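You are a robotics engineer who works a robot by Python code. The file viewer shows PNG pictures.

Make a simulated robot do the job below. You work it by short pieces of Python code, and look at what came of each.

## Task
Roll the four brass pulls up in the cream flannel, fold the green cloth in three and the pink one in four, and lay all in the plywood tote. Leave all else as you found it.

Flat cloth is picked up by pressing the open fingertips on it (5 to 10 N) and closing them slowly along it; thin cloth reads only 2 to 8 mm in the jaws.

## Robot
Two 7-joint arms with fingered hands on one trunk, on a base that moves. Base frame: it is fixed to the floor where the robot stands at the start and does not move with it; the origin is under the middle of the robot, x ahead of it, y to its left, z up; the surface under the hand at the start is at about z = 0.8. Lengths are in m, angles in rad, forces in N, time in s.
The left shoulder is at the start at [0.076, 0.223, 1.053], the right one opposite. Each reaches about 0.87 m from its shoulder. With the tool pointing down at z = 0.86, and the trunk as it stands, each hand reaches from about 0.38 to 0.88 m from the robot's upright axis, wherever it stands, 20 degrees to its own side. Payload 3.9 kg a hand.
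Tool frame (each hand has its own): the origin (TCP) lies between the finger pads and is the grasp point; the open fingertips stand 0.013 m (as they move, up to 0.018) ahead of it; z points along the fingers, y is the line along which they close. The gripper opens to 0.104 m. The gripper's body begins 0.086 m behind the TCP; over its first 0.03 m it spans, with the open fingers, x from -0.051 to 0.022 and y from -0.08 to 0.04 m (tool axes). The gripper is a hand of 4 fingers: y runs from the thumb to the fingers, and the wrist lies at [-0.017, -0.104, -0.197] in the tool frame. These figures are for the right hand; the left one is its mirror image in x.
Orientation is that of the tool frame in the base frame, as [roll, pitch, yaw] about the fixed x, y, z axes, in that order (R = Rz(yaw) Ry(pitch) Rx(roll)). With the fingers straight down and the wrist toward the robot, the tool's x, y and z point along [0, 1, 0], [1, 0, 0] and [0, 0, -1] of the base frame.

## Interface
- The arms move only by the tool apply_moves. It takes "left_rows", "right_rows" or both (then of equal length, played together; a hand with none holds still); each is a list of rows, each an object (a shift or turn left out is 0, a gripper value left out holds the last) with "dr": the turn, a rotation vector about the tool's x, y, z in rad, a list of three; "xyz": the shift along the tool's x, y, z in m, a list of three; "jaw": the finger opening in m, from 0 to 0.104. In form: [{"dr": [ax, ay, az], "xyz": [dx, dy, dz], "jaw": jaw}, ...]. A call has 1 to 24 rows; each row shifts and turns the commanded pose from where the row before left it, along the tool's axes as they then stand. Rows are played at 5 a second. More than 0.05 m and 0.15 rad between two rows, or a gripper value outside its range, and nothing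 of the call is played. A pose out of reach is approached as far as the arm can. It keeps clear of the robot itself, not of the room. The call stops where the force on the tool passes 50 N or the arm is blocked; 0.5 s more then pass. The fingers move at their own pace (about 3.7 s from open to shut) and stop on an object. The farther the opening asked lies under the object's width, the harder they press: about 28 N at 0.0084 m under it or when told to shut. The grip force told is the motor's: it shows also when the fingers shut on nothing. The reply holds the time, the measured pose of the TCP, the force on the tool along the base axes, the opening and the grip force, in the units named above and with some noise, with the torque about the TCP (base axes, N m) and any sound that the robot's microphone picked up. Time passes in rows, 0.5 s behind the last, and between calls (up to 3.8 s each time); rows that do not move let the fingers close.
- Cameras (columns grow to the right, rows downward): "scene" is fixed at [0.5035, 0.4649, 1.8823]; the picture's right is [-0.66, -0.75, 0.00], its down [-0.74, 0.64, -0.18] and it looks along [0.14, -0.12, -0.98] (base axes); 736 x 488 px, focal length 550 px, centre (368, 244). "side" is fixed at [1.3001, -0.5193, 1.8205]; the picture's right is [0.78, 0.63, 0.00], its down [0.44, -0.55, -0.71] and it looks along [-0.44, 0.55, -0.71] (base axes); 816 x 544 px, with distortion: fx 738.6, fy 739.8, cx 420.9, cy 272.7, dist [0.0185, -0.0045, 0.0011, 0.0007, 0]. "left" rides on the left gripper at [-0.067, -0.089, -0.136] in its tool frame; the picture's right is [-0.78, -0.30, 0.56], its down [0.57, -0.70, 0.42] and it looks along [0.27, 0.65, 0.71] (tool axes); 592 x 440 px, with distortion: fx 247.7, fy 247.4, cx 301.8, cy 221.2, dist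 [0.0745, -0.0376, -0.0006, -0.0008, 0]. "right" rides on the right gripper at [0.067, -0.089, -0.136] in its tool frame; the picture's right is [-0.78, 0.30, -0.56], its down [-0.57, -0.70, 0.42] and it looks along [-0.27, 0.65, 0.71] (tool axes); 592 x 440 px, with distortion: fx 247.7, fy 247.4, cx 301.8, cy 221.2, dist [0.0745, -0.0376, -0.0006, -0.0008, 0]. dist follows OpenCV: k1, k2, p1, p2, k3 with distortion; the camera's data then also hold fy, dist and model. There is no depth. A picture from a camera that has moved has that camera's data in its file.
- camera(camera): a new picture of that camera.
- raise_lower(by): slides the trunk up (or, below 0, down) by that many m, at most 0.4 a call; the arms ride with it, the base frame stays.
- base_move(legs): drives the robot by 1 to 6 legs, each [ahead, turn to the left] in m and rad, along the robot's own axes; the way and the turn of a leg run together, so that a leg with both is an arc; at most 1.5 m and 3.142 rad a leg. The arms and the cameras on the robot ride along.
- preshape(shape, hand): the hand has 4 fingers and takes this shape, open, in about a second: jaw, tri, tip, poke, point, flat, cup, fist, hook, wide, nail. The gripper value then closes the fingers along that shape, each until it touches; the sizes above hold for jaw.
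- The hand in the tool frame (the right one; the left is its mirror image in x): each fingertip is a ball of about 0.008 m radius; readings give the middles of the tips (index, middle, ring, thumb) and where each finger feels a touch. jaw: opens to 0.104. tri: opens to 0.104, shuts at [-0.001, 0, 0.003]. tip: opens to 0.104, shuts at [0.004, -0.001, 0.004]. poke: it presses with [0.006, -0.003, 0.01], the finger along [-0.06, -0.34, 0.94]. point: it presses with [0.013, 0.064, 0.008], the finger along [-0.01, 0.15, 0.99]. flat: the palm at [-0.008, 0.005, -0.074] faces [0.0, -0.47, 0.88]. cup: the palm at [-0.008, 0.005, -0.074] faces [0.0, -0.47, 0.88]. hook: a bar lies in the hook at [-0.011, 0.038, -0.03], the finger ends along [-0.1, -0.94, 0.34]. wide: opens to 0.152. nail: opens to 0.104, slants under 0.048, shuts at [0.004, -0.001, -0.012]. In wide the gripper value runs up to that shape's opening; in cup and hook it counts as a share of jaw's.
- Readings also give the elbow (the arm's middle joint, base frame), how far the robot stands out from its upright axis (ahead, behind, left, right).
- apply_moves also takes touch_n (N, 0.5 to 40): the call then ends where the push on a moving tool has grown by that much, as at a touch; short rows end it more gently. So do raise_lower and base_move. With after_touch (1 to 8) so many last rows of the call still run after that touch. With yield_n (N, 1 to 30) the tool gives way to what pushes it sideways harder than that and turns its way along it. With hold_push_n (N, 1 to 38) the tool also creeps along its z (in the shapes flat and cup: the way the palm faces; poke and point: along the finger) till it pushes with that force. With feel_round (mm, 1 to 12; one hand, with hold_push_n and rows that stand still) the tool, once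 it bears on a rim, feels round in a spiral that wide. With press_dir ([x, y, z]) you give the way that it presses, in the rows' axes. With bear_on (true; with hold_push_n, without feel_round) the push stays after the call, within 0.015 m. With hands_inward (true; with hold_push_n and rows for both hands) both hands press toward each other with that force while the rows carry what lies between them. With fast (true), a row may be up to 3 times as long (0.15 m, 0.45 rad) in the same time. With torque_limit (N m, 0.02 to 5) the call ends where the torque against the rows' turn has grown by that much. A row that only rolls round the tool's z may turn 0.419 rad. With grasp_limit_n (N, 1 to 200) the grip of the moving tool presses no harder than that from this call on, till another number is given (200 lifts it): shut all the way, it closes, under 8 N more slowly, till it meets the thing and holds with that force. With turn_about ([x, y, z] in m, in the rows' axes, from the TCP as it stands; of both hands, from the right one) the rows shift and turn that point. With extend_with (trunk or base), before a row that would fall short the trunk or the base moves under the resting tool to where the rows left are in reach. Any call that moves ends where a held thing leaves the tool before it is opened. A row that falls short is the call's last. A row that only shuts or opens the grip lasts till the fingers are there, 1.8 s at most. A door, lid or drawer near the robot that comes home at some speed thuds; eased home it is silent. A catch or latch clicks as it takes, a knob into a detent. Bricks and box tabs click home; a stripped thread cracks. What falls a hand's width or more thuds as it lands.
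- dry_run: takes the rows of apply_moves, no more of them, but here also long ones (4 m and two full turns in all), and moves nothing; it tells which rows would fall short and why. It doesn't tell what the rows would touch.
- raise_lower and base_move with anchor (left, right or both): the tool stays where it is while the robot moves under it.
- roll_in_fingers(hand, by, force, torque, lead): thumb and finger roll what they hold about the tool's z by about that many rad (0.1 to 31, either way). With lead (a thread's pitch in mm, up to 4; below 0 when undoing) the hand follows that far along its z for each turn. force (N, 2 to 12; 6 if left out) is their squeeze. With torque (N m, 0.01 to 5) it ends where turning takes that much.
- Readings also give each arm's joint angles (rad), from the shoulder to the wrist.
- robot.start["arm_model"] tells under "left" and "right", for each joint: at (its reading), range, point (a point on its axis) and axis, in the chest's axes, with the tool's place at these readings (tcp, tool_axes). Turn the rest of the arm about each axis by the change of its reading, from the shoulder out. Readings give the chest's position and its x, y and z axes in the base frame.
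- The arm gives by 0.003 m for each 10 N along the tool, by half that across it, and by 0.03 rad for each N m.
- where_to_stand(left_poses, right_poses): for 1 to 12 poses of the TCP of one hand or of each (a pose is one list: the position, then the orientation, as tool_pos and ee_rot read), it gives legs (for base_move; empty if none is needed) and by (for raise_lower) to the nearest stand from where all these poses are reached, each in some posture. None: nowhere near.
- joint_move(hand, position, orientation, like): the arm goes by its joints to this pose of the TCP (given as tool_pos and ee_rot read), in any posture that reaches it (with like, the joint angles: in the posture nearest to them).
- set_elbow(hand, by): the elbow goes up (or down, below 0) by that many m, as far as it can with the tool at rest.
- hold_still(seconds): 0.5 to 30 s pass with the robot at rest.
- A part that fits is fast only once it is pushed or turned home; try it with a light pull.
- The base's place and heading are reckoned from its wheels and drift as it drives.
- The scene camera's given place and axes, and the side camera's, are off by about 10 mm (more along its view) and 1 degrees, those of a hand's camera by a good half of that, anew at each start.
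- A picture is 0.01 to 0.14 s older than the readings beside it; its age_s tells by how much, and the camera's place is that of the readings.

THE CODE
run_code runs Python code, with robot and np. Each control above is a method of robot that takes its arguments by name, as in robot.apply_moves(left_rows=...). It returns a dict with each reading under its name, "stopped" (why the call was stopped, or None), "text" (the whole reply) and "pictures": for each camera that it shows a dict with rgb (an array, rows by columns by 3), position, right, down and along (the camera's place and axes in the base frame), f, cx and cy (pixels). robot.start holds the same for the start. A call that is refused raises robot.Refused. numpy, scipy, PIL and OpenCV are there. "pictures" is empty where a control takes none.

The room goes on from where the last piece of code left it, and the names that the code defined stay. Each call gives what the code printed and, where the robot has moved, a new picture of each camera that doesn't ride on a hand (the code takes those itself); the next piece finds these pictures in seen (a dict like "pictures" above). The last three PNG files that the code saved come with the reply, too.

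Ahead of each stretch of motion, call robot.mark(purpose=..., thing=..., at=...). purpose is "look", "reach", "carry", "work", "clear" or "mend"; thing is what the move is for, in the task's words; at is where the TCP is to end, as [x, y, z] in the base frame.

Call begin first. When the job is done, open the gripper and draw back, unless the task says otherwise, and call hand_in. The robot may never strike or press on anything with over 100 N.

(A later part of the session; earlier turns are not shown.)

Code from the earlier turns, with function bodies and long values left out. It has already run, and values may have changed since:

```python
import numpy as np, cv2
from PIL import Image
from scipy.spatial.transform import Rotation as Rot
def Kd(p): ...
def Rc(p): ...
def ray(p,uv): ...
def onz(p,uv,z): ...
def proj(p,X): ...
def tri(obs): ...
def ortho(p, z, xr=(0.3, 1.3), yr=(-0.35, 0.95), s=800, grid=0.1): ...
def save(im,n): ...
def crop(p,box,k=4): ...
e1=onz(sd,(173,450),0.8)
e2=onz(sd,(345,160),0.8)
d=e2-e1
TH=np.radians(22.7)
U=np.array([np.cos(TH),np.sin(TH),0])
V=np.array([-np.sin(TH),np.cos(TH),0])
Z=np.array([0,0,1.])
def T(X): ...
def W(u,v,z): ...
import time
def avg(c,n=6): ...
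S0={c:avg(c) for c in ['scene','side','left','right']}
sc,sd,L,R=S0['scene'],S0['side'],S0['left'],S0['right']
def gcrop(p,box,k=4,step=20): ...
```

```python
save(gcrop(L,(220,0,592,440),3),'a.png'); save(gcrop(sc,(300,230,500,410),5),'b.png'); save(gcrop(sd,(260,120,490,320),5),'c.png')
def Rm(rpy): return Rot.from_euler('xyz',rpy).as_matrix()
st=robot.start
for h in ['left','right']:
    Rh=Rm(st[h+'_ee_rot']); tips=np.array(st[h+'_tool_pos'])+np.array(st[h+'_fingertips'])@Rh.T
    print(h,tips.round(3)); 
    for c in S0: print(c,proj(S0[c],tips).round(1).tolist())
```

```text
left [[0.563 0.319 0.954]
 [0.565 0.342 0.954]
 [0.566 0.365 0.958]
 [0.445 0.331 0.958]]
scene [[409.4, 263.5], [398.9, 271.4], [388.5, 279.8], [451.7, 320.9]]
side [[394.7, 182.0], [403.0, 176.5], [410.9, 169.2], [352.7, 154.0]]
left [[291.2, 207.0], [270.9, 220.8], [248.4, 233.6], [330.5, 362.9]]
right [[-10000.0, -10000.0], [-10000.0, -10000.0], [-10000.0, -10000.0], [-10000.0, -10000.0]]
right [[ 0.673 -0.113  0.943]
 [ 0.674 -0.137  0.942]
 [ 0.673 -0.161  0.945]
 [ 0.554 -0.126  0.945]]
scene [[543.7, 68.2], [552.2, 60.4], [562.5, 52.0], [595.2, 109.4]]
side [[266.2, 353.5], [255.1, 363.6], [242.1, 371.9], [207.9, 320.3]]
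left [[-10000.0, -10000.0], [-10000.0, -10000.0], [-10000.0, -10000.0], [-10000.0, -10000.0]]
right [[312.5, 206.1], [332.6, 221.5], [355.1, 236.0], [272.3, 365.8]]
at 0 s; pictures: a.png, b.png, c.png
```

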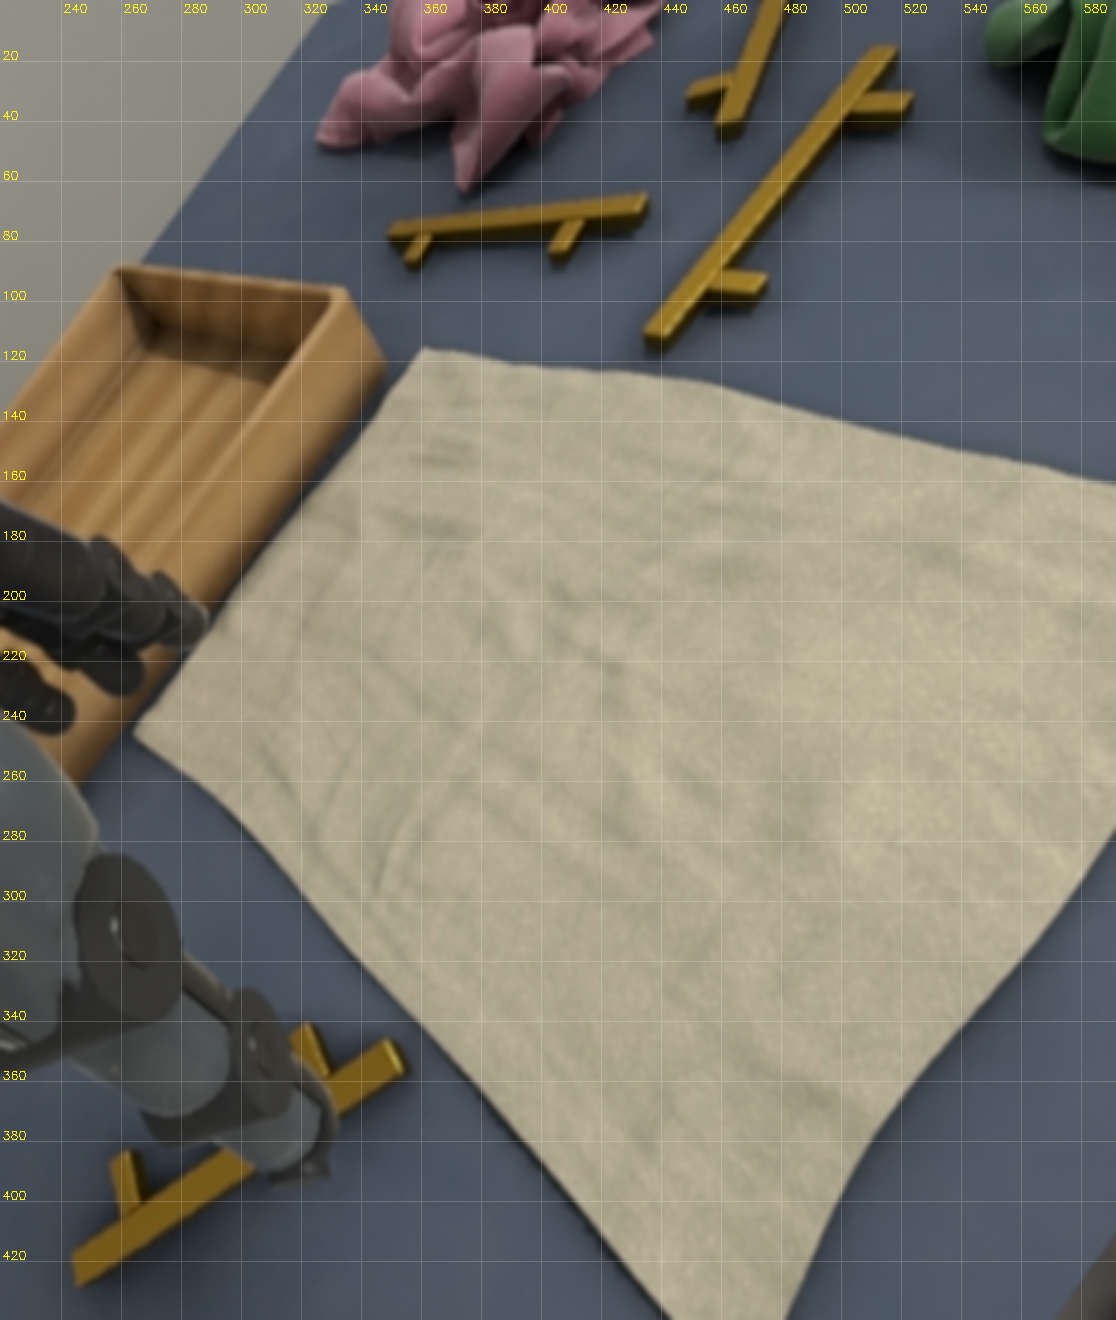

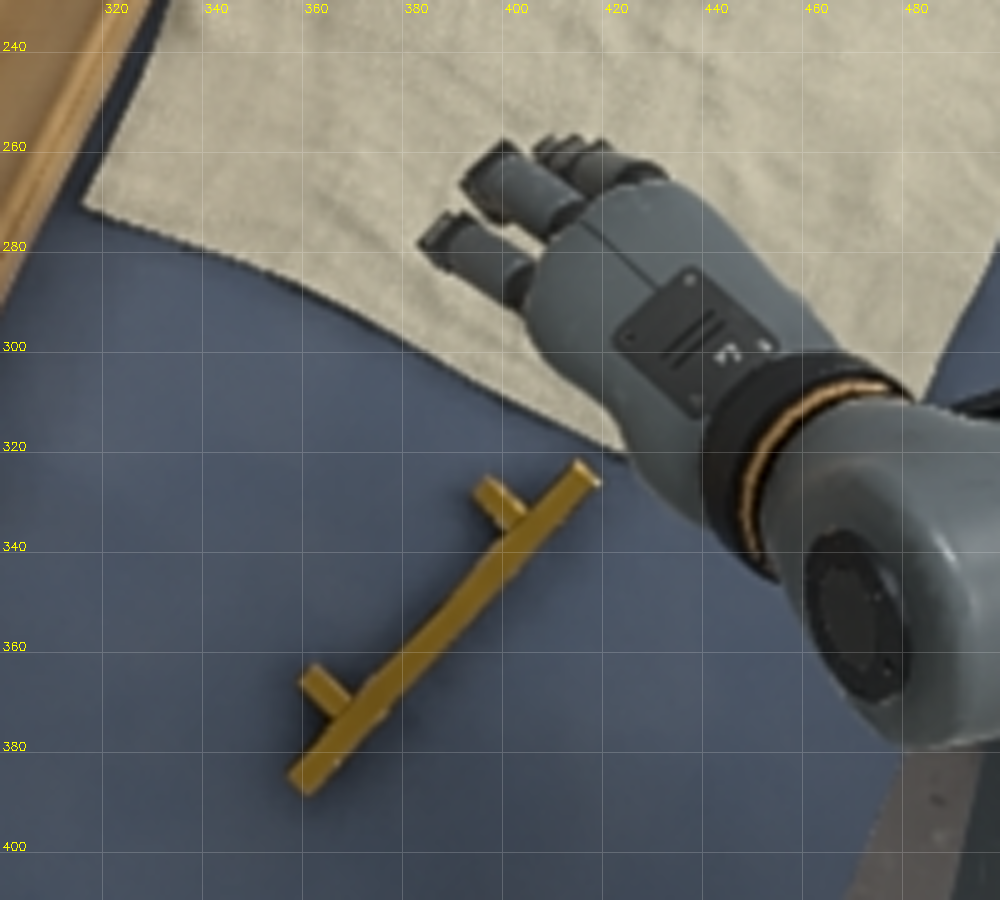

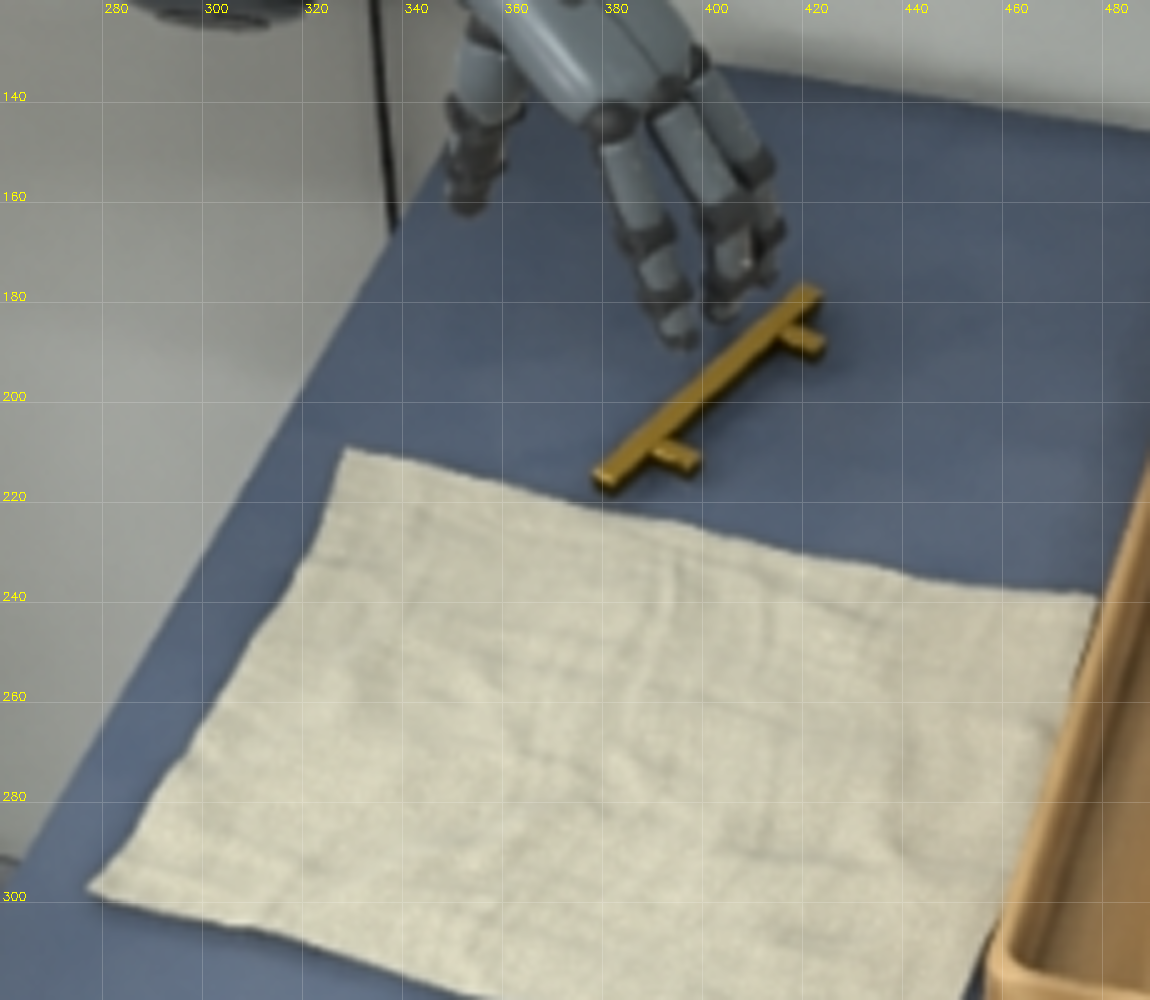

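```python
from scipy.optimize import least_squares
obs={'scene':dict(Bl=(436.25,164.25),Br=(470.25,98.5),Cn=(427.25,123),Cf=(353,99.75),Dl=(442,106),Dr=(452.5,36.5),ffr=(376.5,149.5),fnr=(527.75,220.75),gf=(514,64.75),gn=(530.75,173.25),pk=(375.25,93.75),ffl=(315.9,270.5),Ar=(417.1,323.7),Al=(358.9,386.7),tfl=(54.5,346)),
'side':dict(Bl=(377.5,329),Br=(344.5,398.25),Cn=(394,366),Cf=(484.5,377.5),Dl=(378,386.5),Dr=(374,470.25),ffr=(446.25,337.25),gf=(289.5,450.25),Ar=(380.3,214.1),Al=(422.1,176.9),fnr=(276.9,296.9),tnr=(172.3,450),tfl=(678.5,175.5)),
'right':dict(Bl=(41.5,109.5),Br=(208.8,173.2),Cn=(142.8,110.5),Cf=(156.8,32.2),Dl=(184.5,134.5),Dr=(285.5,156.5),ffr=(66.8,36.5),gf=(283.5,232.2),gn=(43.8,312.2),pk=(176.5,61.8),tnr=(313.2,383.8)),
'left':dict(Bl=(438.2,110.5),Br=(514.2,14.5),Cn=(433.5,65.8),Cf=(350.5,74.8),Dl=(462.2,40.2),ffr=(360.5,115.5),ffl=(263.8,244.2),Ar=(351.5,351.8),Al=(244.2,422.8),pk=(374.5,63.5))}
tipobs=[('right','right',0,(305.2,202.2),2),('right','right',1,(327,217),3),('right','right',3,(259.5,367),6),
('left','left',0,(281.2,207.8),2),('left','left',1,(259.5,222.8),2),('left','left',2,(236.8,236.8),2),('left','left',3,(319.5,375),7),
('side','left',0,(395.1,185.5),1.2),('side','left',1,(404.1,180.5),1.5),('side','left',3,(353.1,158.7),1.2),
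('side','right',2,(240.75,380),2),('side','right',1,(253.25,372),2),('scene','right',0,(545,62.5),1.2)]
names=sorted({n for o in obs.values() for n in o}); cams=list(obs)
TIPS={h:np.array(st[h+'_tool_pos'])+np.array(st[h+'_fingertips'])@Rm(st[h+'_ee_rot']).T for h in ['left','right']}
def fix(p,c):
    q=dict(p); Rk=Rc(p); R2=Rot.from_rotvec(c[3:]).as_matrix()@Rk
    q['position']=np.array(p['position'])+Rk.T@c[:3]; q['right'],q['down'],q['along']=R2; return q
X0=[]
for n in names:
    X0.append(tri([(S0[c],obs[c][n]) for c in cams if n in obs[c]])[0])
def unpack(x):
    C={c:x[6*i:6*i+6] for i,c in enumerate(cams)}; off={'left':x[24:27],'right':x[27:30]}
    return C,off,x[30],x[31],dict(zip(names,x[32:].reshape(-1,3)))
def res(x):
    C,off,zt,hb,Xs=unpack(x); r=[]; Q={}
    for c in cams:
        Q[c]=fix(S0[c],C[c]); k=1 if c in('scene','side') else 0.6
        if c in off: Q[c]['position']=Q[c]['position']+off[c]
        r+=list(C[c][:3]/(np.array([.007,.007,.012])*k))+list(C[c][3:]/(0.012*k))
        for n,uv in obs[c].items(): r+=list((proj(Q[c],Xs[n])[0]-uv)/0.6)
    for h in off: r+=list(off[h]/0.0025)
    for c,h,i,uv,s in tipobs: r+=list((proj(Q[c],TIPS[h][i]+off[h])[0]-uv)/s)
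    for n in names:
        if n[0] in 'ABCD': r.append((Xs[n][2]-zt-hb)/0.0005)
        elif n[0]=='t': r.append((Xs[n][2]-zt)/0.0005)
        elif n[0]=='f': r.append((Xs[n][2]-zt-0.002)/0.001)
    r.append((hb-0.011)/0.002); r.append((zt-0.8)/0.01)
    return np.array(r)
sol=least_squares(res,np.r_[np.zeros(30),0.8,0.011,np.ravel(X0)],loss='soft_l1',x_scale=0.01)
CAL,off,zt,hb,Xs=unpack(sol.x)
np.set_printoptions(precision=4,suppress=True,linewidth=160)
print(sol.cost,zt,hb,off); 
for c in cams: print(c,CAL[c])
for n in names: print(n,Xs[n],T(Xs[n]))
for a,b in [('Al','Ar'),('Bl','Br'),('Cn','Cf'),('Dl','Dr')]: print(np.linalg.norm(Xs[a]-Xs[b]))
print(np.round(res(sol.x),1))
```

```text
22.758074246331674 0.7997574826242899 0.010018442435127464 {'left': array([0.0006, 0.0008, 0.0018]), 'right': array([-0.0002, -0.0019, -0.0016])}
scene [-0.0049  0.0026  0.0199 -0.0022 -0.0045 -0.0131]
side [-0.0025 -0.0074  0.0026 -0.0019 -0.002   0.0024]
right [ 0.0056  0.0018  0.0048  0.0072 -0.001   0.0062]
left [ 0.0072 -0.0022  0.0065  0.0005 -0.0038  0.01  ]
Al [0.4664 0.5246 0.8097] [0.6327 0.304  0.8097]
Ar [0.4785 0.3662 0.8098] [0.5828 0.1532 0.8098]
Bl [0.6862 0.1214 0.8097] [ 0.6799 -0.1528  0.8097]
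Br [ 0.7422 -0.0258  0.8099] [ 0.6747 -0.3102  0.8099]
Cf [0.899  0.1545 0.8099] [ 0.889  -0.2044  0.8099]
Cn [0.7625 0.0757 0.8098] [ 0.7327 -0.2244  0.8098]
Dl [0.7697 0.0273 0.8096] [ 0.7206 -0.2719  0.8096]
Dr [ 0.8681 -0.0952  0.8097] [ 0.7642 -0.4228  0.8097]
ffl [0.6852 0.4424 0.8019] [0.8028 0.1437 0.8019]
ffr [0.7903 0.1897 0.8028] [ 0.8023 -0.13    0.8028]
fnr [0.4805 0.0658 0.8026] [ 0.4687 -0.1247  0.8026]
gf [ 0.7386 -0.1504  0.8036] [ 0.6234 -0.4238  0.8036]
gn [ 0.5463 -0.0083  0.8037] [ 0.5008 -0.2185  0.8037]
pk [0.8819 0.1112 0.8044] [ 0.8565 -0.2377  0.8044]
tfl [0.9066 0.9057 0.7997] [1.1859 0.4857 0.7997]
tnr [ 0.5895 -0.2634  0.7995] [ 0.4422 -0.4705  0.7995]
0.15883421865045616
0.1574868492006213
0.1575870970417672
0.1571103783779454
[-0.7  0.4  1.7 -0.2 -0.4 -1.1  0.3 -0.7 -0.1  0.3 -0.1 -0.3  1.1  0.6  0.1 -0.8 -0.  -0.1 -0.3  0.5 -0.2  0.8 -0.3 -0.9  0.1  0.2 -0.5  0.5 -0.2  0.1  0.
  0.6 -0.  -0.5  0.1 -0.3 -0.4 -1.1  0.2 -0.2 -0.2  0.2  0.4  1.2  0.5 -0.3 -0.7  0.6  0.1  0.4  0.5 -0.2  0.2 -0.6  0.   0.2 -0.2 -0.1 -0.6  0.6  0.2 -0.3
 -0.1  1.4 -0.8 -2.   0.1 -1.   1.3  0.4  0.7  1.  -0.1  0.9 -0.9  0.1  0.7  0.5  0.  -1.2  0.4  0.2 -1.1  0.5  0.6  0.2  0.3 -0.1 -0.4  0.2  0.  -0.1 -0.1
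  0.2  0.4 -0.5  1.7 -0.5  0.9  0.1 -0.5  1.4 -0.1 -0.7  0.   0.4  0.5  0.7 -1.7  0.6 -0.2 -1.3  0.4  0.6  0.2 -0.  -0.2 -0.2  0.1  0.2  0.1 -0.6  0.3  0.3
  0.7 -0.1 -0.8 -0.6  0.3 -0.2 -0.2  0.2 -0.  -0.3  0.1  0.5  0.5 -0.   0.2 -0.5 -0.6 -0.1  0.1  0.7 -0.4  0.2  0.  -0.6 -0.1 -0.1  0.2 -0.4  0.2 -0.1 -0.1
  0.1 -0.2  0.3  0.3  0.  -0.3 -0.3  0.2  1.1  0.9 -0.2 -0.5 -0.5 -0. ]
at 0 s; pictures: none, as the robot has not moved
```

```python
def cam(c,n=1):
    p=avg(c,n) if n>1 else robot.camera(camera=c)['pictures'][c]
    q=fix(p,CAL[c])
    if c in off: q['position']=q['position']+off[c]
    return q
def tortho(p,z=0.802,ur=(0.38,1.22),vr=(-0.52,0.52),s=1200,grid=0.05):
    us=ur[1]-(np.arange(int((ur[1]-ur[0])*s))+0.5)/s; vs=vr[1]-(np.arange(int((vr[1]-vr[0])*s))+0.5)/s
    UU,VV=np.meshgrid(us,vs,indexing='ij')
    X=UU.ravel()[:,None]*U+VV.ravel()[:,None]*V+z*Z
    uv=proj(p,X).astype(np.float32).reshape(*UU.shape,2)
    im=cv2.remap(np.ascontiguousarray(p['rgb']),uv[...,0],uv[...,1],cv2.INTER_CUBIC)
    if grid:
        ov=im.copy(); lab=[]
        for x in np.arange(np.ceil(ur[0]/grid)*grid,ur[1],grid):
            r=int(round((ur[1]-x)*s)); cv2.line(ov,(0,r),(im.shape[1],r),(255,255,255),1); lab.append(('%.2f'%x,(2,r-2)))
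        for y in np.arange(np.ceil(vr[0]/grid)*grid,vr[1],grid):
            c=int(round((vr[1]-y)*s)); cv2.line(ov,(c,0),(c,im.shape[0]),(255,255,255),1); lab.append(('%.2f'%y,(c+2,12)))
        im=cv2.addWeighted(im,0.82,ov,0.18,0)
        for t,o in lab: cv2.putText(im,t,o,0,0.4,(255,255,0),1)
    return im
C0={c:fix(S0[c],CAL[c]) for c in S0}
for h in off: C0[h]['position']=C0[h]['position']+off[h]
save(tortho(C0['scene']),'a.png'); save(tortho(C0['right'],z=0.81,ur=(0.44,0.94),vr=(-0.48,-0.1),s=2000),'b.png')
for a,b in [((365,142),(459,314)),((246,91),(609,344)),((115,326),(632,169)),((246,391),(511,151))]:
    X,e=tri([(C0['scene'],a),(C0['side'],b)]); print(T(X),e)
print('fnl',T(onz(C0['side'],(328.5,208.9),0.802)))
for uv in [(594,76),(500,300),(437,487)]: print(T(onz(C0['scene'],uv,0.8)))
for uv in [(0,247),(270,305)]: print('floor',uv,T(onz(C0['side'],uv,0)))
print('white table foot',onz(C0['scene'],(630,253),0),T(onz(C0['scene'],(630,253),0)))
```

```text
[ 0.8206 -0.1164  0.8567] [0.0003266578645061503, 0.0003266578645064158]
[ 1.0794 -0.1111  0.8554] [0.0014307195303648894, 0.0014307195303648328]
[1.0772 0.3951 0.8584] [0.0006261758625379196, 0.0006261758625379654]
[0.812  0.3949 0.8529] [0.001076673069073797, 0.0010766730690738953]
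fnl [0.4675 0.1485 0.802 ]
[ 0.4619 -0.4736  0.8   ]
[0.4569 0.0417 0.8   ]
[0.428  0.4031 0.8   ]
floor (0, 247) [-1.0056  0.4978 -0.    ]
floor (270, 305) [0.0469 0.506  0.    ]
white table foot [ 0.1459 -0.4221  0.    ] [-0.0282 -0.4457  0.    ]
at 0 s; pictures: a.png, b.png
```

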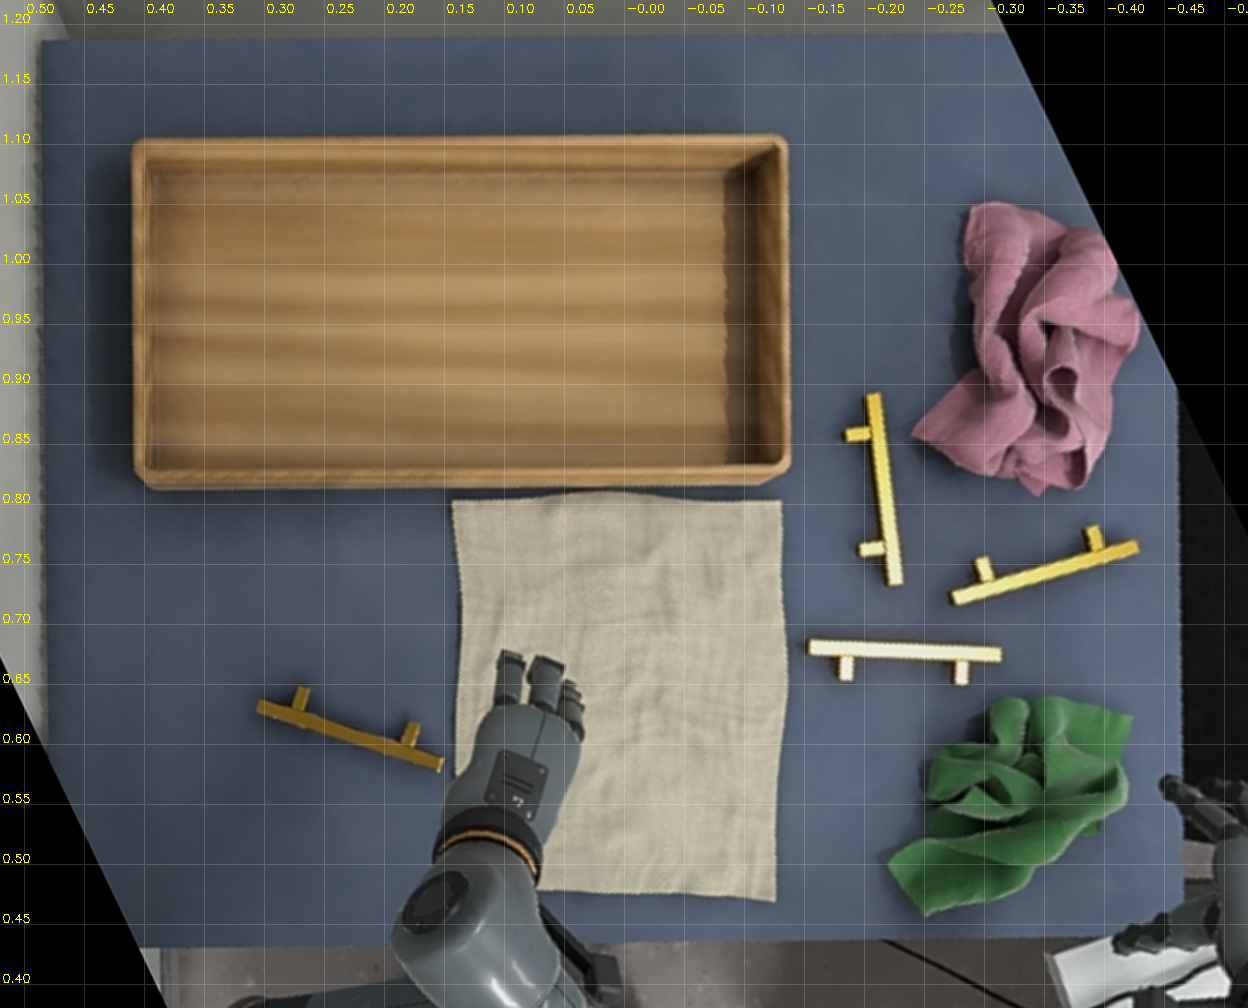

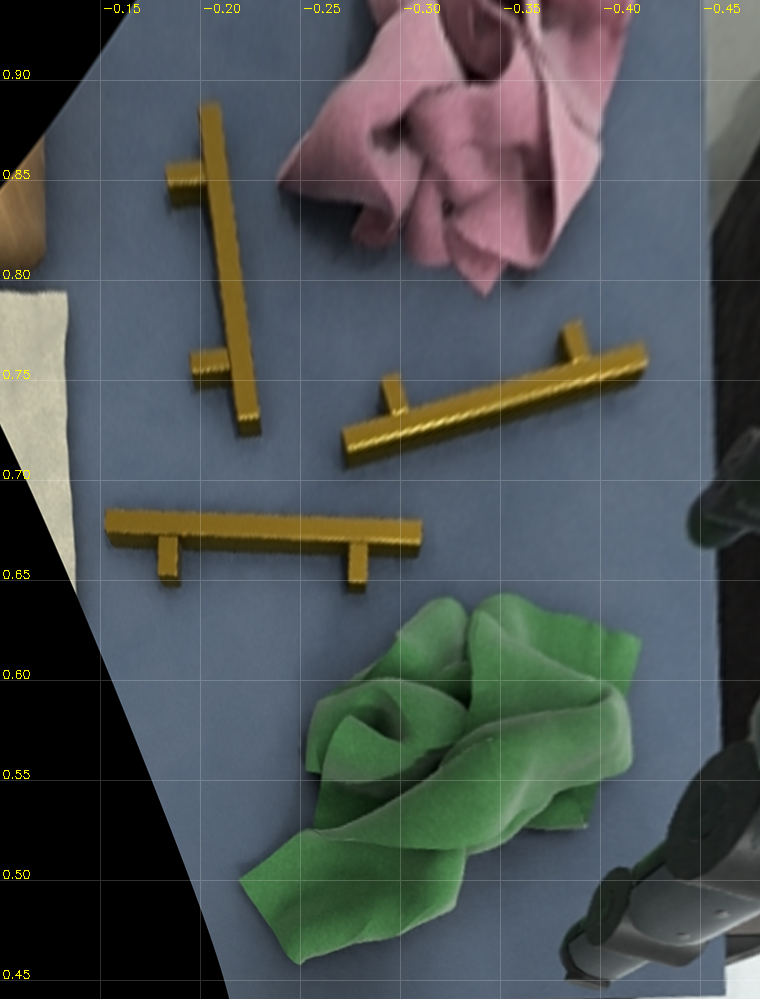

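```python
from scipy.spatial.transform import Slerp
AM=robot.start['arm_model']
def fk(h,q):
    m=AM[h]; Rr=np.eye(3); t=np.zeros(3); pts=[]
    for i in range(7):
        p=np.array(m['point'][i]); a=np.array(m['axis'][i]); a/=np.linalg.norm(a)
        pts.append(Rr@p+t)
        Ri=Rot.from_rotvec(a*(q[i]-m['at'][i])).as_matrix()
        t=Rr@(p-Ri@p)+t; Rr=Rr@Ri
    return Rr@np.array(m['tcp'])+t, Rr@np.array(m['tool_axes']).T, np.array(pts)
def ori(yaw=0,tilt=0,side=0):
    # table-frame orientation: yaw deg (0: fingers far, thumb near), tilt>0: wrist toward the thumb side; side: about tool y
    R0=np.array([V,U,-Z]).T
    return Rot.from_rotvec(Z*np.radians(yaw)).as_matrix()@R0@Rot.from_rotvec([-np.radians(tilt),0,0]).as_matrix()@Rot.from_rotvec([0,np.radians(side),0]).as_matrix()
print(ori(0,30)[:,2]@U)
def ik(h,pos,Rt,chest,hd,q0,wel=None):
    Rb=Rot.from_rotvec(Z*hd).as_matrix(); pl=Rb.T@(pos-chest); Rl=Rb.T@Rt
    rg=np.array(AM[h]['range'])
    def f(q):
        p,Rr,pts=fk(h,q)
        r=list((p-pl)*100)+list(Rot.from_matrix(Rr@Rl.T).as_rotvec()*20)+list((q-q0)*0.02)
        if wel is not None: r.append((abs(pts[3][1])-wel)*1)
        return np.array(r)
    s=least_squares(f,np.clip(q0,rg[:,0]+.06,rg[:,1]-.06),bounds=(rg[:,0]+.05,rg[:,1]-.05))
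    p,Rr,pts=fk(h,s.x)
    return s.x,np.linalg.norm(p-pl),chest+pts@Rb.T
Q0={h:np.array(st[h+'_joint angles']) for h in ['left','right']}
for zc in [1.05,1.2]:
  print('chest z',zc)
  ch=W(0.07,-0.03,zc)
  for h,u,v,yaw in [('left',0.608,0.229,-18),('left',0.48,0.12,0),('left',0.48,0.12,-40),('left',0.75,0.12,0),('left',0.95,0.2,0),('left',0.81,-0.21,-83),('right',0.81,-0.21,-83),('right',0.742,-0.347,16),('right',0.48,-0.11,0),('right',0.48,-0.11,40),('right',0.6,0.0,0),('right',0.95,-0.3,0)]:
    out=[]
    for wel in [0.2,0.6]:
        q,e,pts=ik(h,W(u,v,0.815),ori(yaw),ch,TH,Q0[h],wel); out.append((round(e,3),T(pts[3]).round(2).tolist()))
        if wel==0.2: qq=q
    print(h,u,v,yaw,out,qq.round(2))
r=robot.dry_run(left_rows=[{'xyz':[0.1,-0.03,0.1]}]); print(r['text']); print(r.keys())
```

```text
0.49999999999999994
chest z 1.05
left 0.608 0.229 -18 [(np.float64(0.0), [0.27, 0.17, 0.79]), (np.float64(0.0), [0.22, 0.47, 1.04])] [ 0.35 -0.06  0.21  2.11  0.15 -1.83 -0.34]
left 0.48 0.12 0 [(np.float64(0.0), [0.12, 0.08, 0.78]), (np.float64(0.0), [0.13, 0.09, 0.78])] [-0.17 -0.34 -0.48  2.46 -0.54 -1.74 -0.02]
left 0.48 0.12 -40 [(np.float64(0.01), [0.17, 0.09, 0.78]), (np.float64(0.01), [0.17, 0.09, 0.78])] [-0.   -0.35 -0.17  2.46 -0.01 -1.96 -0.62]
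left 0.75 0.12 0 [(np.float64(0.0), [0.35, 0.17, 0.84]), (np.float64(0.0), [0.38, 0.37, 1.03])] [ 0.66  0.02 -0.1   1.54 -0.04 -1.54  0.28]
left 0.95 0.2 0 [(np.float64(0.025), [0.45, 0.2, 1.04]), (np.float64(0.025), [0.45, 0.2, 1.04])] [ 1.46  0.41 -1.56  0.36  1.57 -0.67  0.36]
left 0.81 -0.21 -83 [(np.float64(0.036), [0.42, 0.07, 1.04]), (np.float64(0.036), [0.42, 0.07, 1.04])] [ 1.54 -0.06 -0.9   0.36  1.59 -0.96 -0.88]
right 0.81 -0.21 -83 [(np.float64(0.002), [0.45, -0.2, 1.06]), (np.float64(0.002), [0.45, -0.2, 1.06])] [ 1.53  0.2  -0.68  0.13 -2.81  1.61 -1.51]
right 0.742 -0.347 16 [(np.float64(0.009), [0.32, -0.49, 1.1]), (np.float64(0.009), [0.32, -0.49, 1.1])] [ 1.3   1.36 -1.47  1.4  -1.57  0.66 -2.95]
right 0.48 -0.11 0 [(np.float64(0.0), [0.31, -0.24, 1.33]), (np.float64(0.0), [0.34, -0.47, 1.02])] [ 2.62  0.6  -2.44  2.32 -1.99  0.57 -0.86]
right 0.48 -0.11 40 [(np.float64(0.0), [0.25, -0.46, 0.87]), (np.float64(0.0), [0.29, -0.51, 1.03])] [ 0.3   0.84 -0.29  2.31 -2.2   1.43 -2.95]
right 0.6 0.0 0 [(np.float64(0.0), [0.39, -0.24, 1.25]), (np.float64(0.0), [0.43, -0.35, 1.02])] [ 2.24  0.54 -2.18  1.73 -1.67  0.73 -1.44]
right 0.95 -0.3 0 [(np.float64(0.036), [0.44, -0.31, 1.04]), (np.float64(0.036), [0.44, -0.31, 1.04])] [ 1.41  0.6  -1.45  0.33 -1.56  0.65 -2.95]
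chest z 1.2
left 0.608 0.229 -18 [(np.float64(0.0), [0.2, 0.17, 0.92]), (np.float64(0.0), [0.24, 0.46, 1.14])] [ 0.09 -0.08  0.14  1.92  0.18 -1.4  -0.42]
left 0.48 0.12 0 [(np.float64(0.0), [0.04, 0.17, 0.93]), (np.float64(0.0), [0.25, 0.45, 1.1])] [-0.43 -0.01 -0.49  2.26 -0.35 -1.26  0.27]
left 0.48 0.12 -40 [(np.float64(0.0), [0.08, 0.17, 0.92]), (np.float64(0.0), [0.22, 0.47, 1.13])] [-0.32 -0.04 -0.24  2.29  0.25 -1.45 -0.56]
left 0.75 0.12 0 [(np.float64(0.0), [0.3, 0.17, 0.96]), (np.float64(0.0), [0.38, 0.35, 1.11])] [ 0.49 -0.   -0.15  1.33 -0.09 -1.16  0.31]
left 0.95 0.2 0 [(np.float64(0.05), [0.43, 0.2, 1.12]), (np.float64(0.05), [0.43, 0.2, 1.12])] [ 1.28  0.34 -1.85  0.36  1.56 -0.37  0.62]
left 0.81 -0.21 -83 [(np.float64(0.056), [0.41, 0.07, 1.13]), (np.float64(0.056), [0.41, 0.07, 1.13])] [ 1.32 -0.11 -1.04  0.36  1.59 -0.71 -0.96]
right 0.81 -0.21 -83 [(np.float64(0.016), [0.44, -0.2, 1.15]), (np.float64(0.016), [0.44, -0.2, 1.15])] [ 1.31  0.15 -0.74  0.13 -2.81  1.35 -1.37]
right 0.742 -0.347 16 [(np.float64(0.009), [0.36, -0.46, 1.19]), (np.float64(0.009), [0.36, -0.46, 1.19])] [ 1.19  1.15 -1.68  1.2  -1.57  0.35 -2.95]
right 0.48 -0.11 0 [(np.float64(0.0), [0.43, -0.24, 1.33]), (np.float64(0.0), [0.3, -0.46, 1.07])] [ 2.01  0.45 -2.33  2.15 -2.45  0.92 -0.59]
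right 0.48 -0.11 40 [(np.float64(0.0), [0.41, -0.37, 1.3]), (np.float64(0.0), [0.28, -0.49, 1.11])] [ 1.8   0.91 -2.24  2.19 -2.81  0.54 -1.37]
right 0.6 0.0 0 [(np.float64(0.0), [0.45, -0.24, 1.27]), (np.float64(0.0), [0.39, -0.34, 1.07])] [ 1.78  0.41 -2.06  1.57 -2.13  0.85 -1.23]
right 0.95 -0.3 0 [(np.float64(0.059), [0.43, -0.29, 1.12]), (np.float64(0.059), [0.43, -0.29, 1.12])] [ 1.22  0.46 -1.52  0.2  -1.53  0.4  -2.95]
every row is in reach
left fingertips at the last pose, as now bent (base frame): [[0.534, 0.418, 0.855], [0.535, 0.441, 0.854], [0.535, 0.465, 0.858], [0.415, 0.431, 0.858]]
dict_keys(['stopped', 'text', 'every row is in reach', 'left fingertips at the last pose, as now bent (base frame)', 'pictures'])
at 0 s; pictures: scene, side
```

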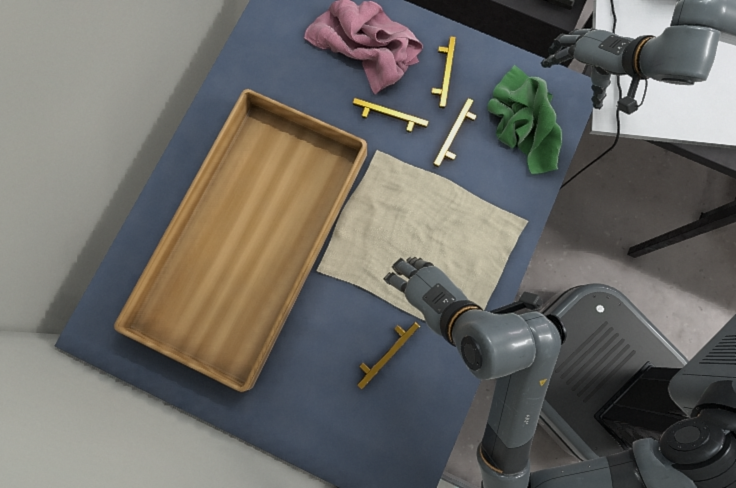

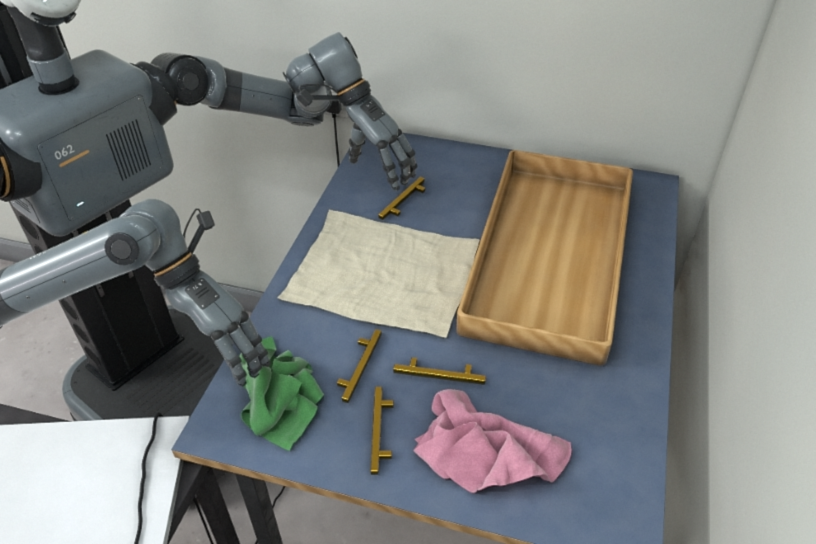

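```python
QN={'left':np.array([0.2,0.4,0,1.9,0.4,-1.4,0.2]),'right':np.array([0.2,0.4,0,1.9,0.4,-1.4,0.2])}
for ub,zc in [(0.115,1.17),(0.10,1.22)]:
  print('base u',ub,'chest z',zc)
  ch=W(ub,-0.048,zc)
  for h,u,v,z,yaw,tl in [('left',0.608,0.229,.815,-18,0),('left',0.48,0.12,.815,0,0),('left',0.44,0.12,.86,0,0),('left',0.64,0.12,.83,0,-30),('left',0.75,0.12,.815,0,0),('left',0.93,0.2,.83,0,0),('right',0.81,-0.21,.815,-83,0),('right',0.742,-0.347,.815,16,0),('right',0.48,-0.11,.815,0,0),('right',0.44,-0.11,.86,0,0),('right',0.48,-0.11,.815,60,0),('right',0.64,-0.11,.83,0,-30),('right',0.6,0.0,.815,0,0),('right',0.95,-0.3,.815,0,0)]:
    q,e,pts=ik(h,W(u,v,z),ori(yaw,tl),ch,TH,QN[h],0.33)
    q2,e2,_=ik(h,W(u,v,z),ori(yaw,tl),ch,TH,Q0[h],0.40)
    print(h,u,v,yaw,tl,round(e,3),T(pts[3]).round(2),q.round(2),'| as is',round(e2,3),q2.round(2))
def rows_from(p,Rr,poses):
    rows=[]
    for (q,Rq,j) in poses:
        r={'xyz':(Rr.T@(q-p)).tolist(),'dr':Rot.from_matrix(Rr.T@Rq).as_rotvec().tolist()}
        if j is not None: r['jaw']=float(j)
        rows.append(r); p,Rr=q,Rq
    return rows
p=np.array(st['left_tool_pos']);Rr=Rm(st['left_ee_rot'])
r=robot.dry_run(left_rows=rows_from(p,Rr,[(p+[0.1,0,0],ori(0,20),None)])); print(r['text']); print(p+[0.1,0,0]+np.array(st['left_fingertips'])@ori(0,20).T)
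```

```text
base u 0.115 chest z 1.17
left 0.608 0.229 -18 0 0.0 [0.18 0.28 0.9 ] [-0.1   0.38 -0.05  2.15  0.46 -1.35 -0.07] | as is 0.0 [-0.12  0.68 -0.16  2.17  0.57 -1.19  0.15]
left 0.48 0.12 0 0 0.0 [0.05 0.21 0.91] [-0.53  0.2  -0.55  2.46 -0.31 -1.31  0.38] | as is 0.0 [-0.53  0.2  -0.55  2.46 -0.31 -1.31  0.39]
left 0.44 0.12 0 0 0.025 [0.04 0.04 0.95] [-0.76 -0.35 -0.71  2.46 -0.72 -1.31 -0.04] | as is 0.025 [-0.76 -0.35 -0.71  2.46 -0.72 -1.31 -0.04]
left 0.64 0.12 0 -30 0.0 [0.35 0.28 0.95] [ 0.46  0.47 -0.46  1.79  0.59 -1.84  0.66] | as is 0.0 [ 0.63  0.8  -0.75  1.85  0.92 -1.62  0.89]
left 0.75 0.12 0 0 0.0 [0.34 0.28 0.94] [ 0.43  0.47 -0.52  1.67  0.23 -1.26  0.67] | as is 0.0 [ 0.62  0.8  -0.88  1.73  0.45 -1.13  1.  ]
left 0.93 0.2 0 0 0.0 [0.48 0.21 1.11] [ 1.27  0.46 -1.41  0.48  1.39 -0.66  0.39] | as is 0.0 [ 1.28  0.46 -1.46  0.49  1.43 -0.65  0.4 ]
right 0.81 -0.21 -83 0 0.0 [ 0.48 -0.27  1.1 ] [ 1.26  0.34 -1.45  0.84  0.98 -1.64  2.27] | as is 0.0 [ 1.2   0.25 -0.75  0.53 -2.81  1.67 -1.31]
right 0.742 -0.347 16 0 0.0 [ 0.31 -0.38  0.93] [ 0.31  0.41 -0.05  1.65  0.51 -1.27 -0.1 ] | as is 0.003 [ 1.2   1.3  -1.65  1.42 -1.57  0.4  -2.95]
right 0.48 -0.11 0 0 0.0 [ 0.16 -0.38  0.9 ] [-0.12  0.46 -0.97  2.35 -0.38 -1.54  0.96] | as is 0.0 [ 1.06  0.98 -1.44  2.36 -2.66  1.48 -1.42]
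right 0.44 -0.11 0 0 0.0 [ 0.08 -0.29  0.9 ] [-0.41  0.18 -0.98  2.46 -0.66 -1.56  0.63] | as is 0.0 [ 1.93  0.71 -2.    2.46 -2.31  1.27 -0.78]
right 0.48 -0.11 60 0 0.0 [ 0.16 -0.38  0.9 ] [-0.17  0.44 -0.58  2.42  0.48 -1.39 -0.28] | as is 0.0 [ 1.64  1.14 -2.05  2.23 -2.35  0.36 -2.29]
right 0.64 -0.11 0 -30 0.0 [ 0.4  -0.37  1.  ] [ 0.73  0.54 -0.83  1.74  0.8  -1.71  1.02] | as is 0.0 [ 1.09  0.76 -1.15  1.43 -1.92  1.38 -2.28]
right 0.6 0.0 0 0 0.0 [ 0.42 -0.36  1.  ] [ 0.82  0.51 -1.34  1.94  0.24 -1.54  1.57] | as is 0.0 [ 0.94  0.54 -1.13  1.81 -2.7   1.49 -1.79]
right 0.95 -0.3 0 0 0.014 [ 0.48 -0.29  1.11] [ 1.29  0.39 -1.59  0.37  1.57 -0.55  0.36] | as is 0.024 [ 1.25  0.53 -1.47  0.33 -1.56  0.54 -2.95]
base u 0.1 chest z 1.22
left 0.608 0.229 -18 0 0.0 [0.17 0.28 0.95] [-0.1   0.39 -0.1   2.    0.45 -1.2  -0.09] | as is 0.0 [-0.09  0.68 -0.25  2.02  0.54 -1.05  0.15]
left 0.48 0.12 0 0 0.0 [0.06 0.28 0.97] [-0.43  0.45 -0.58  2.32 -0.25 -1.19  0.66] | as is 0.0 [-0.3   0.73 -0.7   2.34 -0.19 -1.19  0.94]
left 0.44 0.12 0 0 0.001 [0.01 0.04 1.01] [-0.84 -0.35 -0.58  2.46 -0.47 -1.15 -0.15] | as is 0.001 [-0.84 -0.35 -0.58  2.46 -0.47 -1.15 -0.15]
left 0.64 0.12 0 -30 0.0 [0.33 0.28 1.  ] [ 0.47  0.47 -0.53  1.65  0.58 -1.69  0.65] | as is 0.0 [ 0.69  0.81 -0.92  1.71  0.94 -1.45  0.89]
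left 0.75 0.12 0 0 0.0 [0.33 0.28 1.  ] [ 0.46  0.48 -0.61  1.51  0.24 -1.11  0.73] | as is 0.0 [ 0.71  0.8  -1.08  1.57  0.45 -0.96  1.11]
left 0.93 0.2 0 0 0.018 [0.46 0.19 1.14] [ 1.25  0.37 -1.66  0.36  1.57 -0.47  0.43] | as is 0.018 [ 1.25  0.37 -1.66  0.37  1.57 -0.47  0.43]
right 0.81 -0.21 -83 0 0.004 [ 0.45 -0.2   1.13] [ 1.34  0.05 -2.04  0.37  1.54 -1.35  2.17] | as is 0.008 [ 1.28  0.1  -0.76  0.13 -2.81  1.39 -1.32]
right 0.742 -0.347 16 0 0.0 [ 0.3  -0.38  0.98] [ 0.33  0.42 -0.12  1.48  0.53 -1.11 -0.11] | as is 0.004 [ 1.16  1.17 -1.69  1.27 -1.57  0.31 -2.95]
right 0.48 -0.11 0 0 0.0 [ 0.14 -0.38  0.95] [-0.14  0.46 -0.94  2.2  -0.38 -1.38  1.  ] | as is 0.0 [ 0.91  0.93 -1.43  2.24 -2.79  1.4  -1.49]
right 0.44 -0.11 0 0 0.0 [ 0.12 -0.38  0.95] [-0.21  0.46 -1.    2.38 -0.47 -1.51  0.96] | as is 0.0 [ 1.02  0.96 -1.46  2.42 -2.72  1.54 -1.39]
right 0.48 -0.11 60 0 0.0 [ 0.14 -0.38  0.95] [-0.17  0.44 -0.59  2.27  0.48 -1.26 -0.34] | as is 0.0 [ 1.44  1.08 -1.96  2.08 -2.41  0.34 -2.36]
right 0.64 -0.11 0 -30 0.0 [ 0.39 -0.37  1.05] [ 0.76  0.54 -0.95  1.6   0.83 -1.54  1.01] | as is 0.0 [ 1.04  0.68 -1.17  1.28 -1.97  1.3  -2.34]
right 0.6 0.0 0 0 0.0 [ 0.39 -0.35  1.04] [ 0.79  0.48 -1.39  1.79  0.19 -1.41  1.58] | as is 0.0 [ 0.86  0.49 -1.14  1.69 -2.78  1.38 -1.83]
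right 0.95 -0.3 0 0 0.035 [ 0.46 -0.29  1.13] [ 1.23  0.36 -1.77  0.36  1.56 -0.39  0.52] | as is 0.043 [ 1.19  0.45 -1.5   0.23 -1.55  0.42 -2.95]
every row is in reach
left fingertips at the last pose, as now bent (base frame): [[0.662, 0.341, 0.976], [0.654, 0.363, 0.975], [0.643, 0.384, 0.979], [0.553, 0.309, 0.937]]
[[0.6613 0.342  0.9743]
 [0.6537 0.3633 0.9751]
 [0.6437 0.3845 0.979 ]
 [0.553  0.3088 0.9371]]
at 0 s; pictures: scene, side
```

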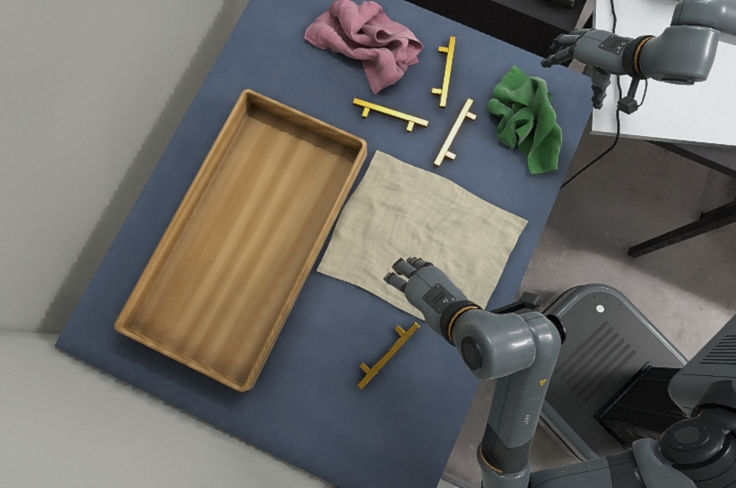

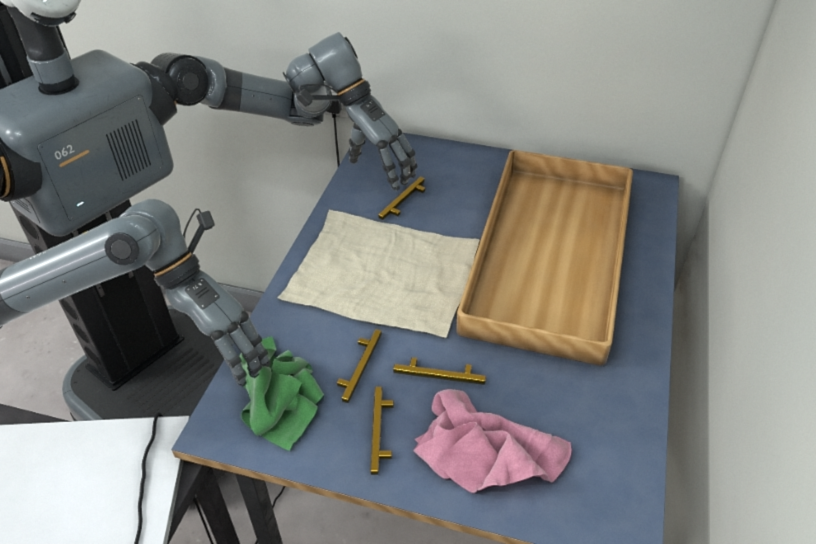

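```python
LAST={}
def show(r,hands=('left','right')):
    LAST.update({k:v for k,v in r.items() if k not in('pictures','text')})
    s='t=%s stopped=%s base=%s chestz=%s'%(r.get('time'),r.get('stopped'),r.get('robot x, y, heading'),r['chest position'][2] if 'chest position' in r else None)
    print(s)
    for h in hands:
        if h+'_tool_pos' not in r: continue
        f=np.array(r[h+'_wrist_force'])
        print(' ',h,'T',T(r[h+'_tool_pos']),'F',T(f).round(1),'w',r[h+'_grip_width'],'gf',r[h+'_finger_force'],'elb',T(r[h+'_elbow']).round(2),'q',np.round(r[h+'_joint angles'],2))
    known=('_tool_pos','_ee_rot','_wrist_force','_wrist_torque','_grip_width','_finger_force','_shape','_fingertips','_joint angles','_elbow')
    for k,v in r.items():
        if k in('pictures','text','time','stopped','robot x, y, heading','chest position','chest axes','stands out','trunk travel left (down, up)') or k.endswith(known): continue
        print('   >',k,':',v)
    return r
robot.mark(purpose='reach',thing='brass pulls',at=W(0.608,0.229,0.815).tolist())
r=show(robot.set_elbow(hand='left',by=-0.08))
r=show(robot.raise_lower(by=0.14))
print(r['text'])
```

```text
t=1.1 stopped=None base=[0.0048, -0.0007, -0.0] chestz=1.0508
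  left T [0.5933 0.1098 0.9585] F [-0.1  0.   0. ] w 0.1036 gf 0.1 elb [0.35 0.29 0.87] q [ 0.4   0.71  0.2   2.27  0.76 -1.98  0.42]
  right T [ 0.518  -0.353   0.9455] F [ 0.4 -0.2 -0.3] w 0.1036 gf 0.0 elb [ 0.13 -0.49  1.04] q [ 1.16  1.01 -0.71  1.67 -2.1   1.48 -2.37]
   > left hand out of reach, approached as far as the arm can : row 1
t=3.5 stopped=None base=[0.0048, -0.0007, -0.0] chestz=1.1911
  left T [0.594  0.1092 1.0975] F [-0.2 -0.1  0.1] w 0.1036 gf 0.1 elb [0.35 0.29 1.01] q [ 0.4   0.71  0.19  2.27  0.75 -1.98  0.42]
  right T [ 0.518  -0.3532  1.0844] F [0.4 0.  0. ] w 0.1036 gf 0.1 elb [ 0.13 -0.5   1.18] q [ 1.16  1.01 -0.71  1.68 -2.1   1.48 -2.37]
time: 3.5
left_tool_pos: [0.5058, 0.33, 1.0975]
left_ee_rot: [-3.137, -0.002, 1.564]
left_wrist_force: [-0.1, -0.2, 0.1]
left_wrist_torque: [0.03, 0.0, 0.01]
left_grip_width: 0.1036
left_finger_force: 0.1
left_shape: jaw
left_fingertips: [[-0.0109, 0.0585, 0.0039], [0.0117, 0.06, 0.0036], [0.0351, 0.0603, -0.0004], [0.0003, -0.0601, 0.0004]]
left_joint angles: [0.403, 0.707, 0.194, 2.271, 0.754, -1.976, 0.421]
left_elbow: [0.208, 0.4051, 1.008]
right_tool_pos: [0.6142, -0.1259, 1.0844]
right_ee_rot: [3.14, -0.004, 1.574]
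right_wrist_force: [0.4, 0.2, 0.0]
right_wrist_torque: [-0.03, 0.05, -0.02]
right_grip_width: 0.1036
right_finger_force: 0.1
right_shape: jaw
right_fingertips: [[0.0123, 0.0594, 0.003], [-0.011, 0.0602, 0.0036], [-0.0351, 0.0597, -0.0004], [0.0002, -0.0604, 0.0006]]
right_joint angles: [1.159, 1.009, -0.712, 1.676, -2.103, 1.484, -2.365]
right_elbow: [0.3109, -0.407, 1.1849]
trunk travel left (down, up): [-0.644, 0.296]
robot x, y, heading: [0.0048, -0.0007, -0.0]
stands out: [0.69, 0.24, 0.48, 0.48]
chest position: [0.0007, 0.0, 1.1911]
chest axes: [[1.0, 0.0, -0.0006], [0.0, 1.0, 0.0], [0.0006, 0.0, 1.0]]
at 3 s; pictures: scene, side
```

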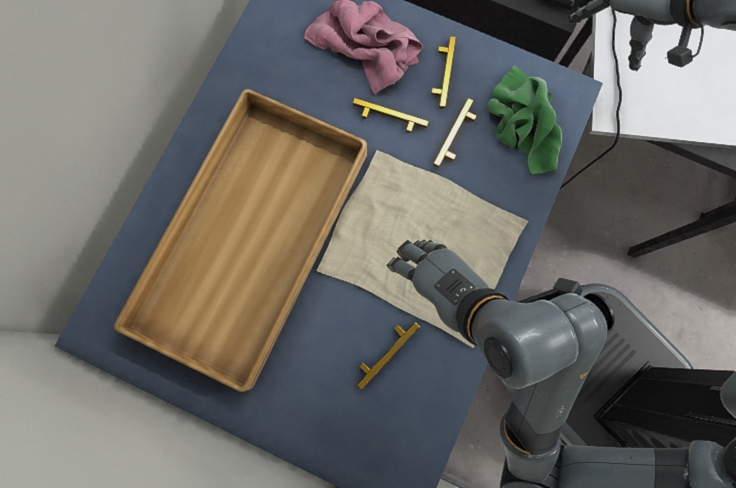

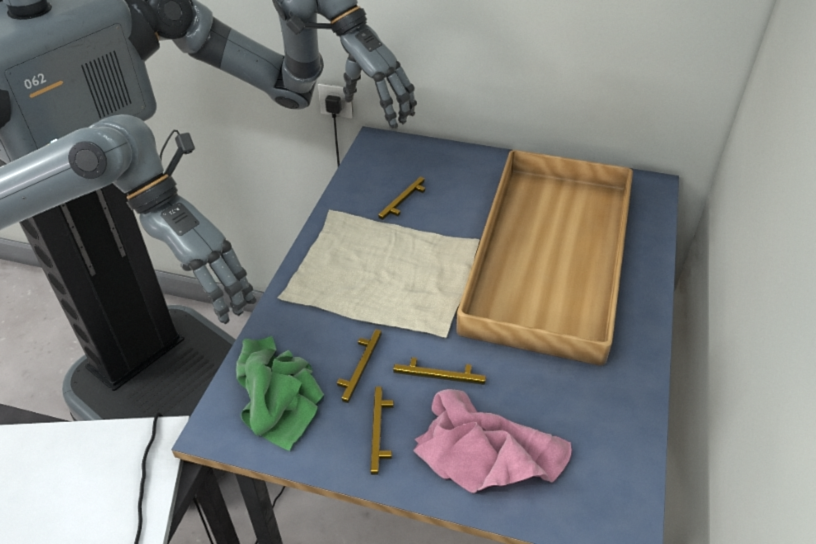

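```python
v_=ray(C0['side'],(333,103)); o=C0['side']['position']; print('plug',T(o+v_*(0.48-o@V)/(v_@V)))
r=show(robot.base_move(legs=[[0.11,0],[0,0.396]]))
print(r['stands out'])
pl=cam('left',3);pr=cam('right',3)
save(np.vstack([tortho(pl,0.81,(0.45,0.92),(-0.5,0.4)),tortho(pr,0.81,(0.45,0.92),(-0.5,0.4))]),'a.png')
```

```text
plug [0.355  0.48   0.8458]
t=6.2 stopped=None base=[0.109, -0.0022, 0.382] chestz=1.1911
  left T [0.612  0.2798 1.0977] F [-0.1 -0.1  0. ] w 0.1036 gf 0.0 elb [0.32 0.36 1.01] q [ 0.4   0.71  0.2   2.27  0.75 -1.98  0.42]
  right T [ 0.713  -0.1777  1.0853] F [0.  0.3 0.2] w 0.1036 gf 0.1 elb [ 0.4  -0.45  1.19] q [ 1.16  1.01 -0.71  1.68 -2.1   1.48 -2.37]
[0.69, 0.24, 0.48, 0.48]
at 6 s; pictures: scene, side, a.png
```

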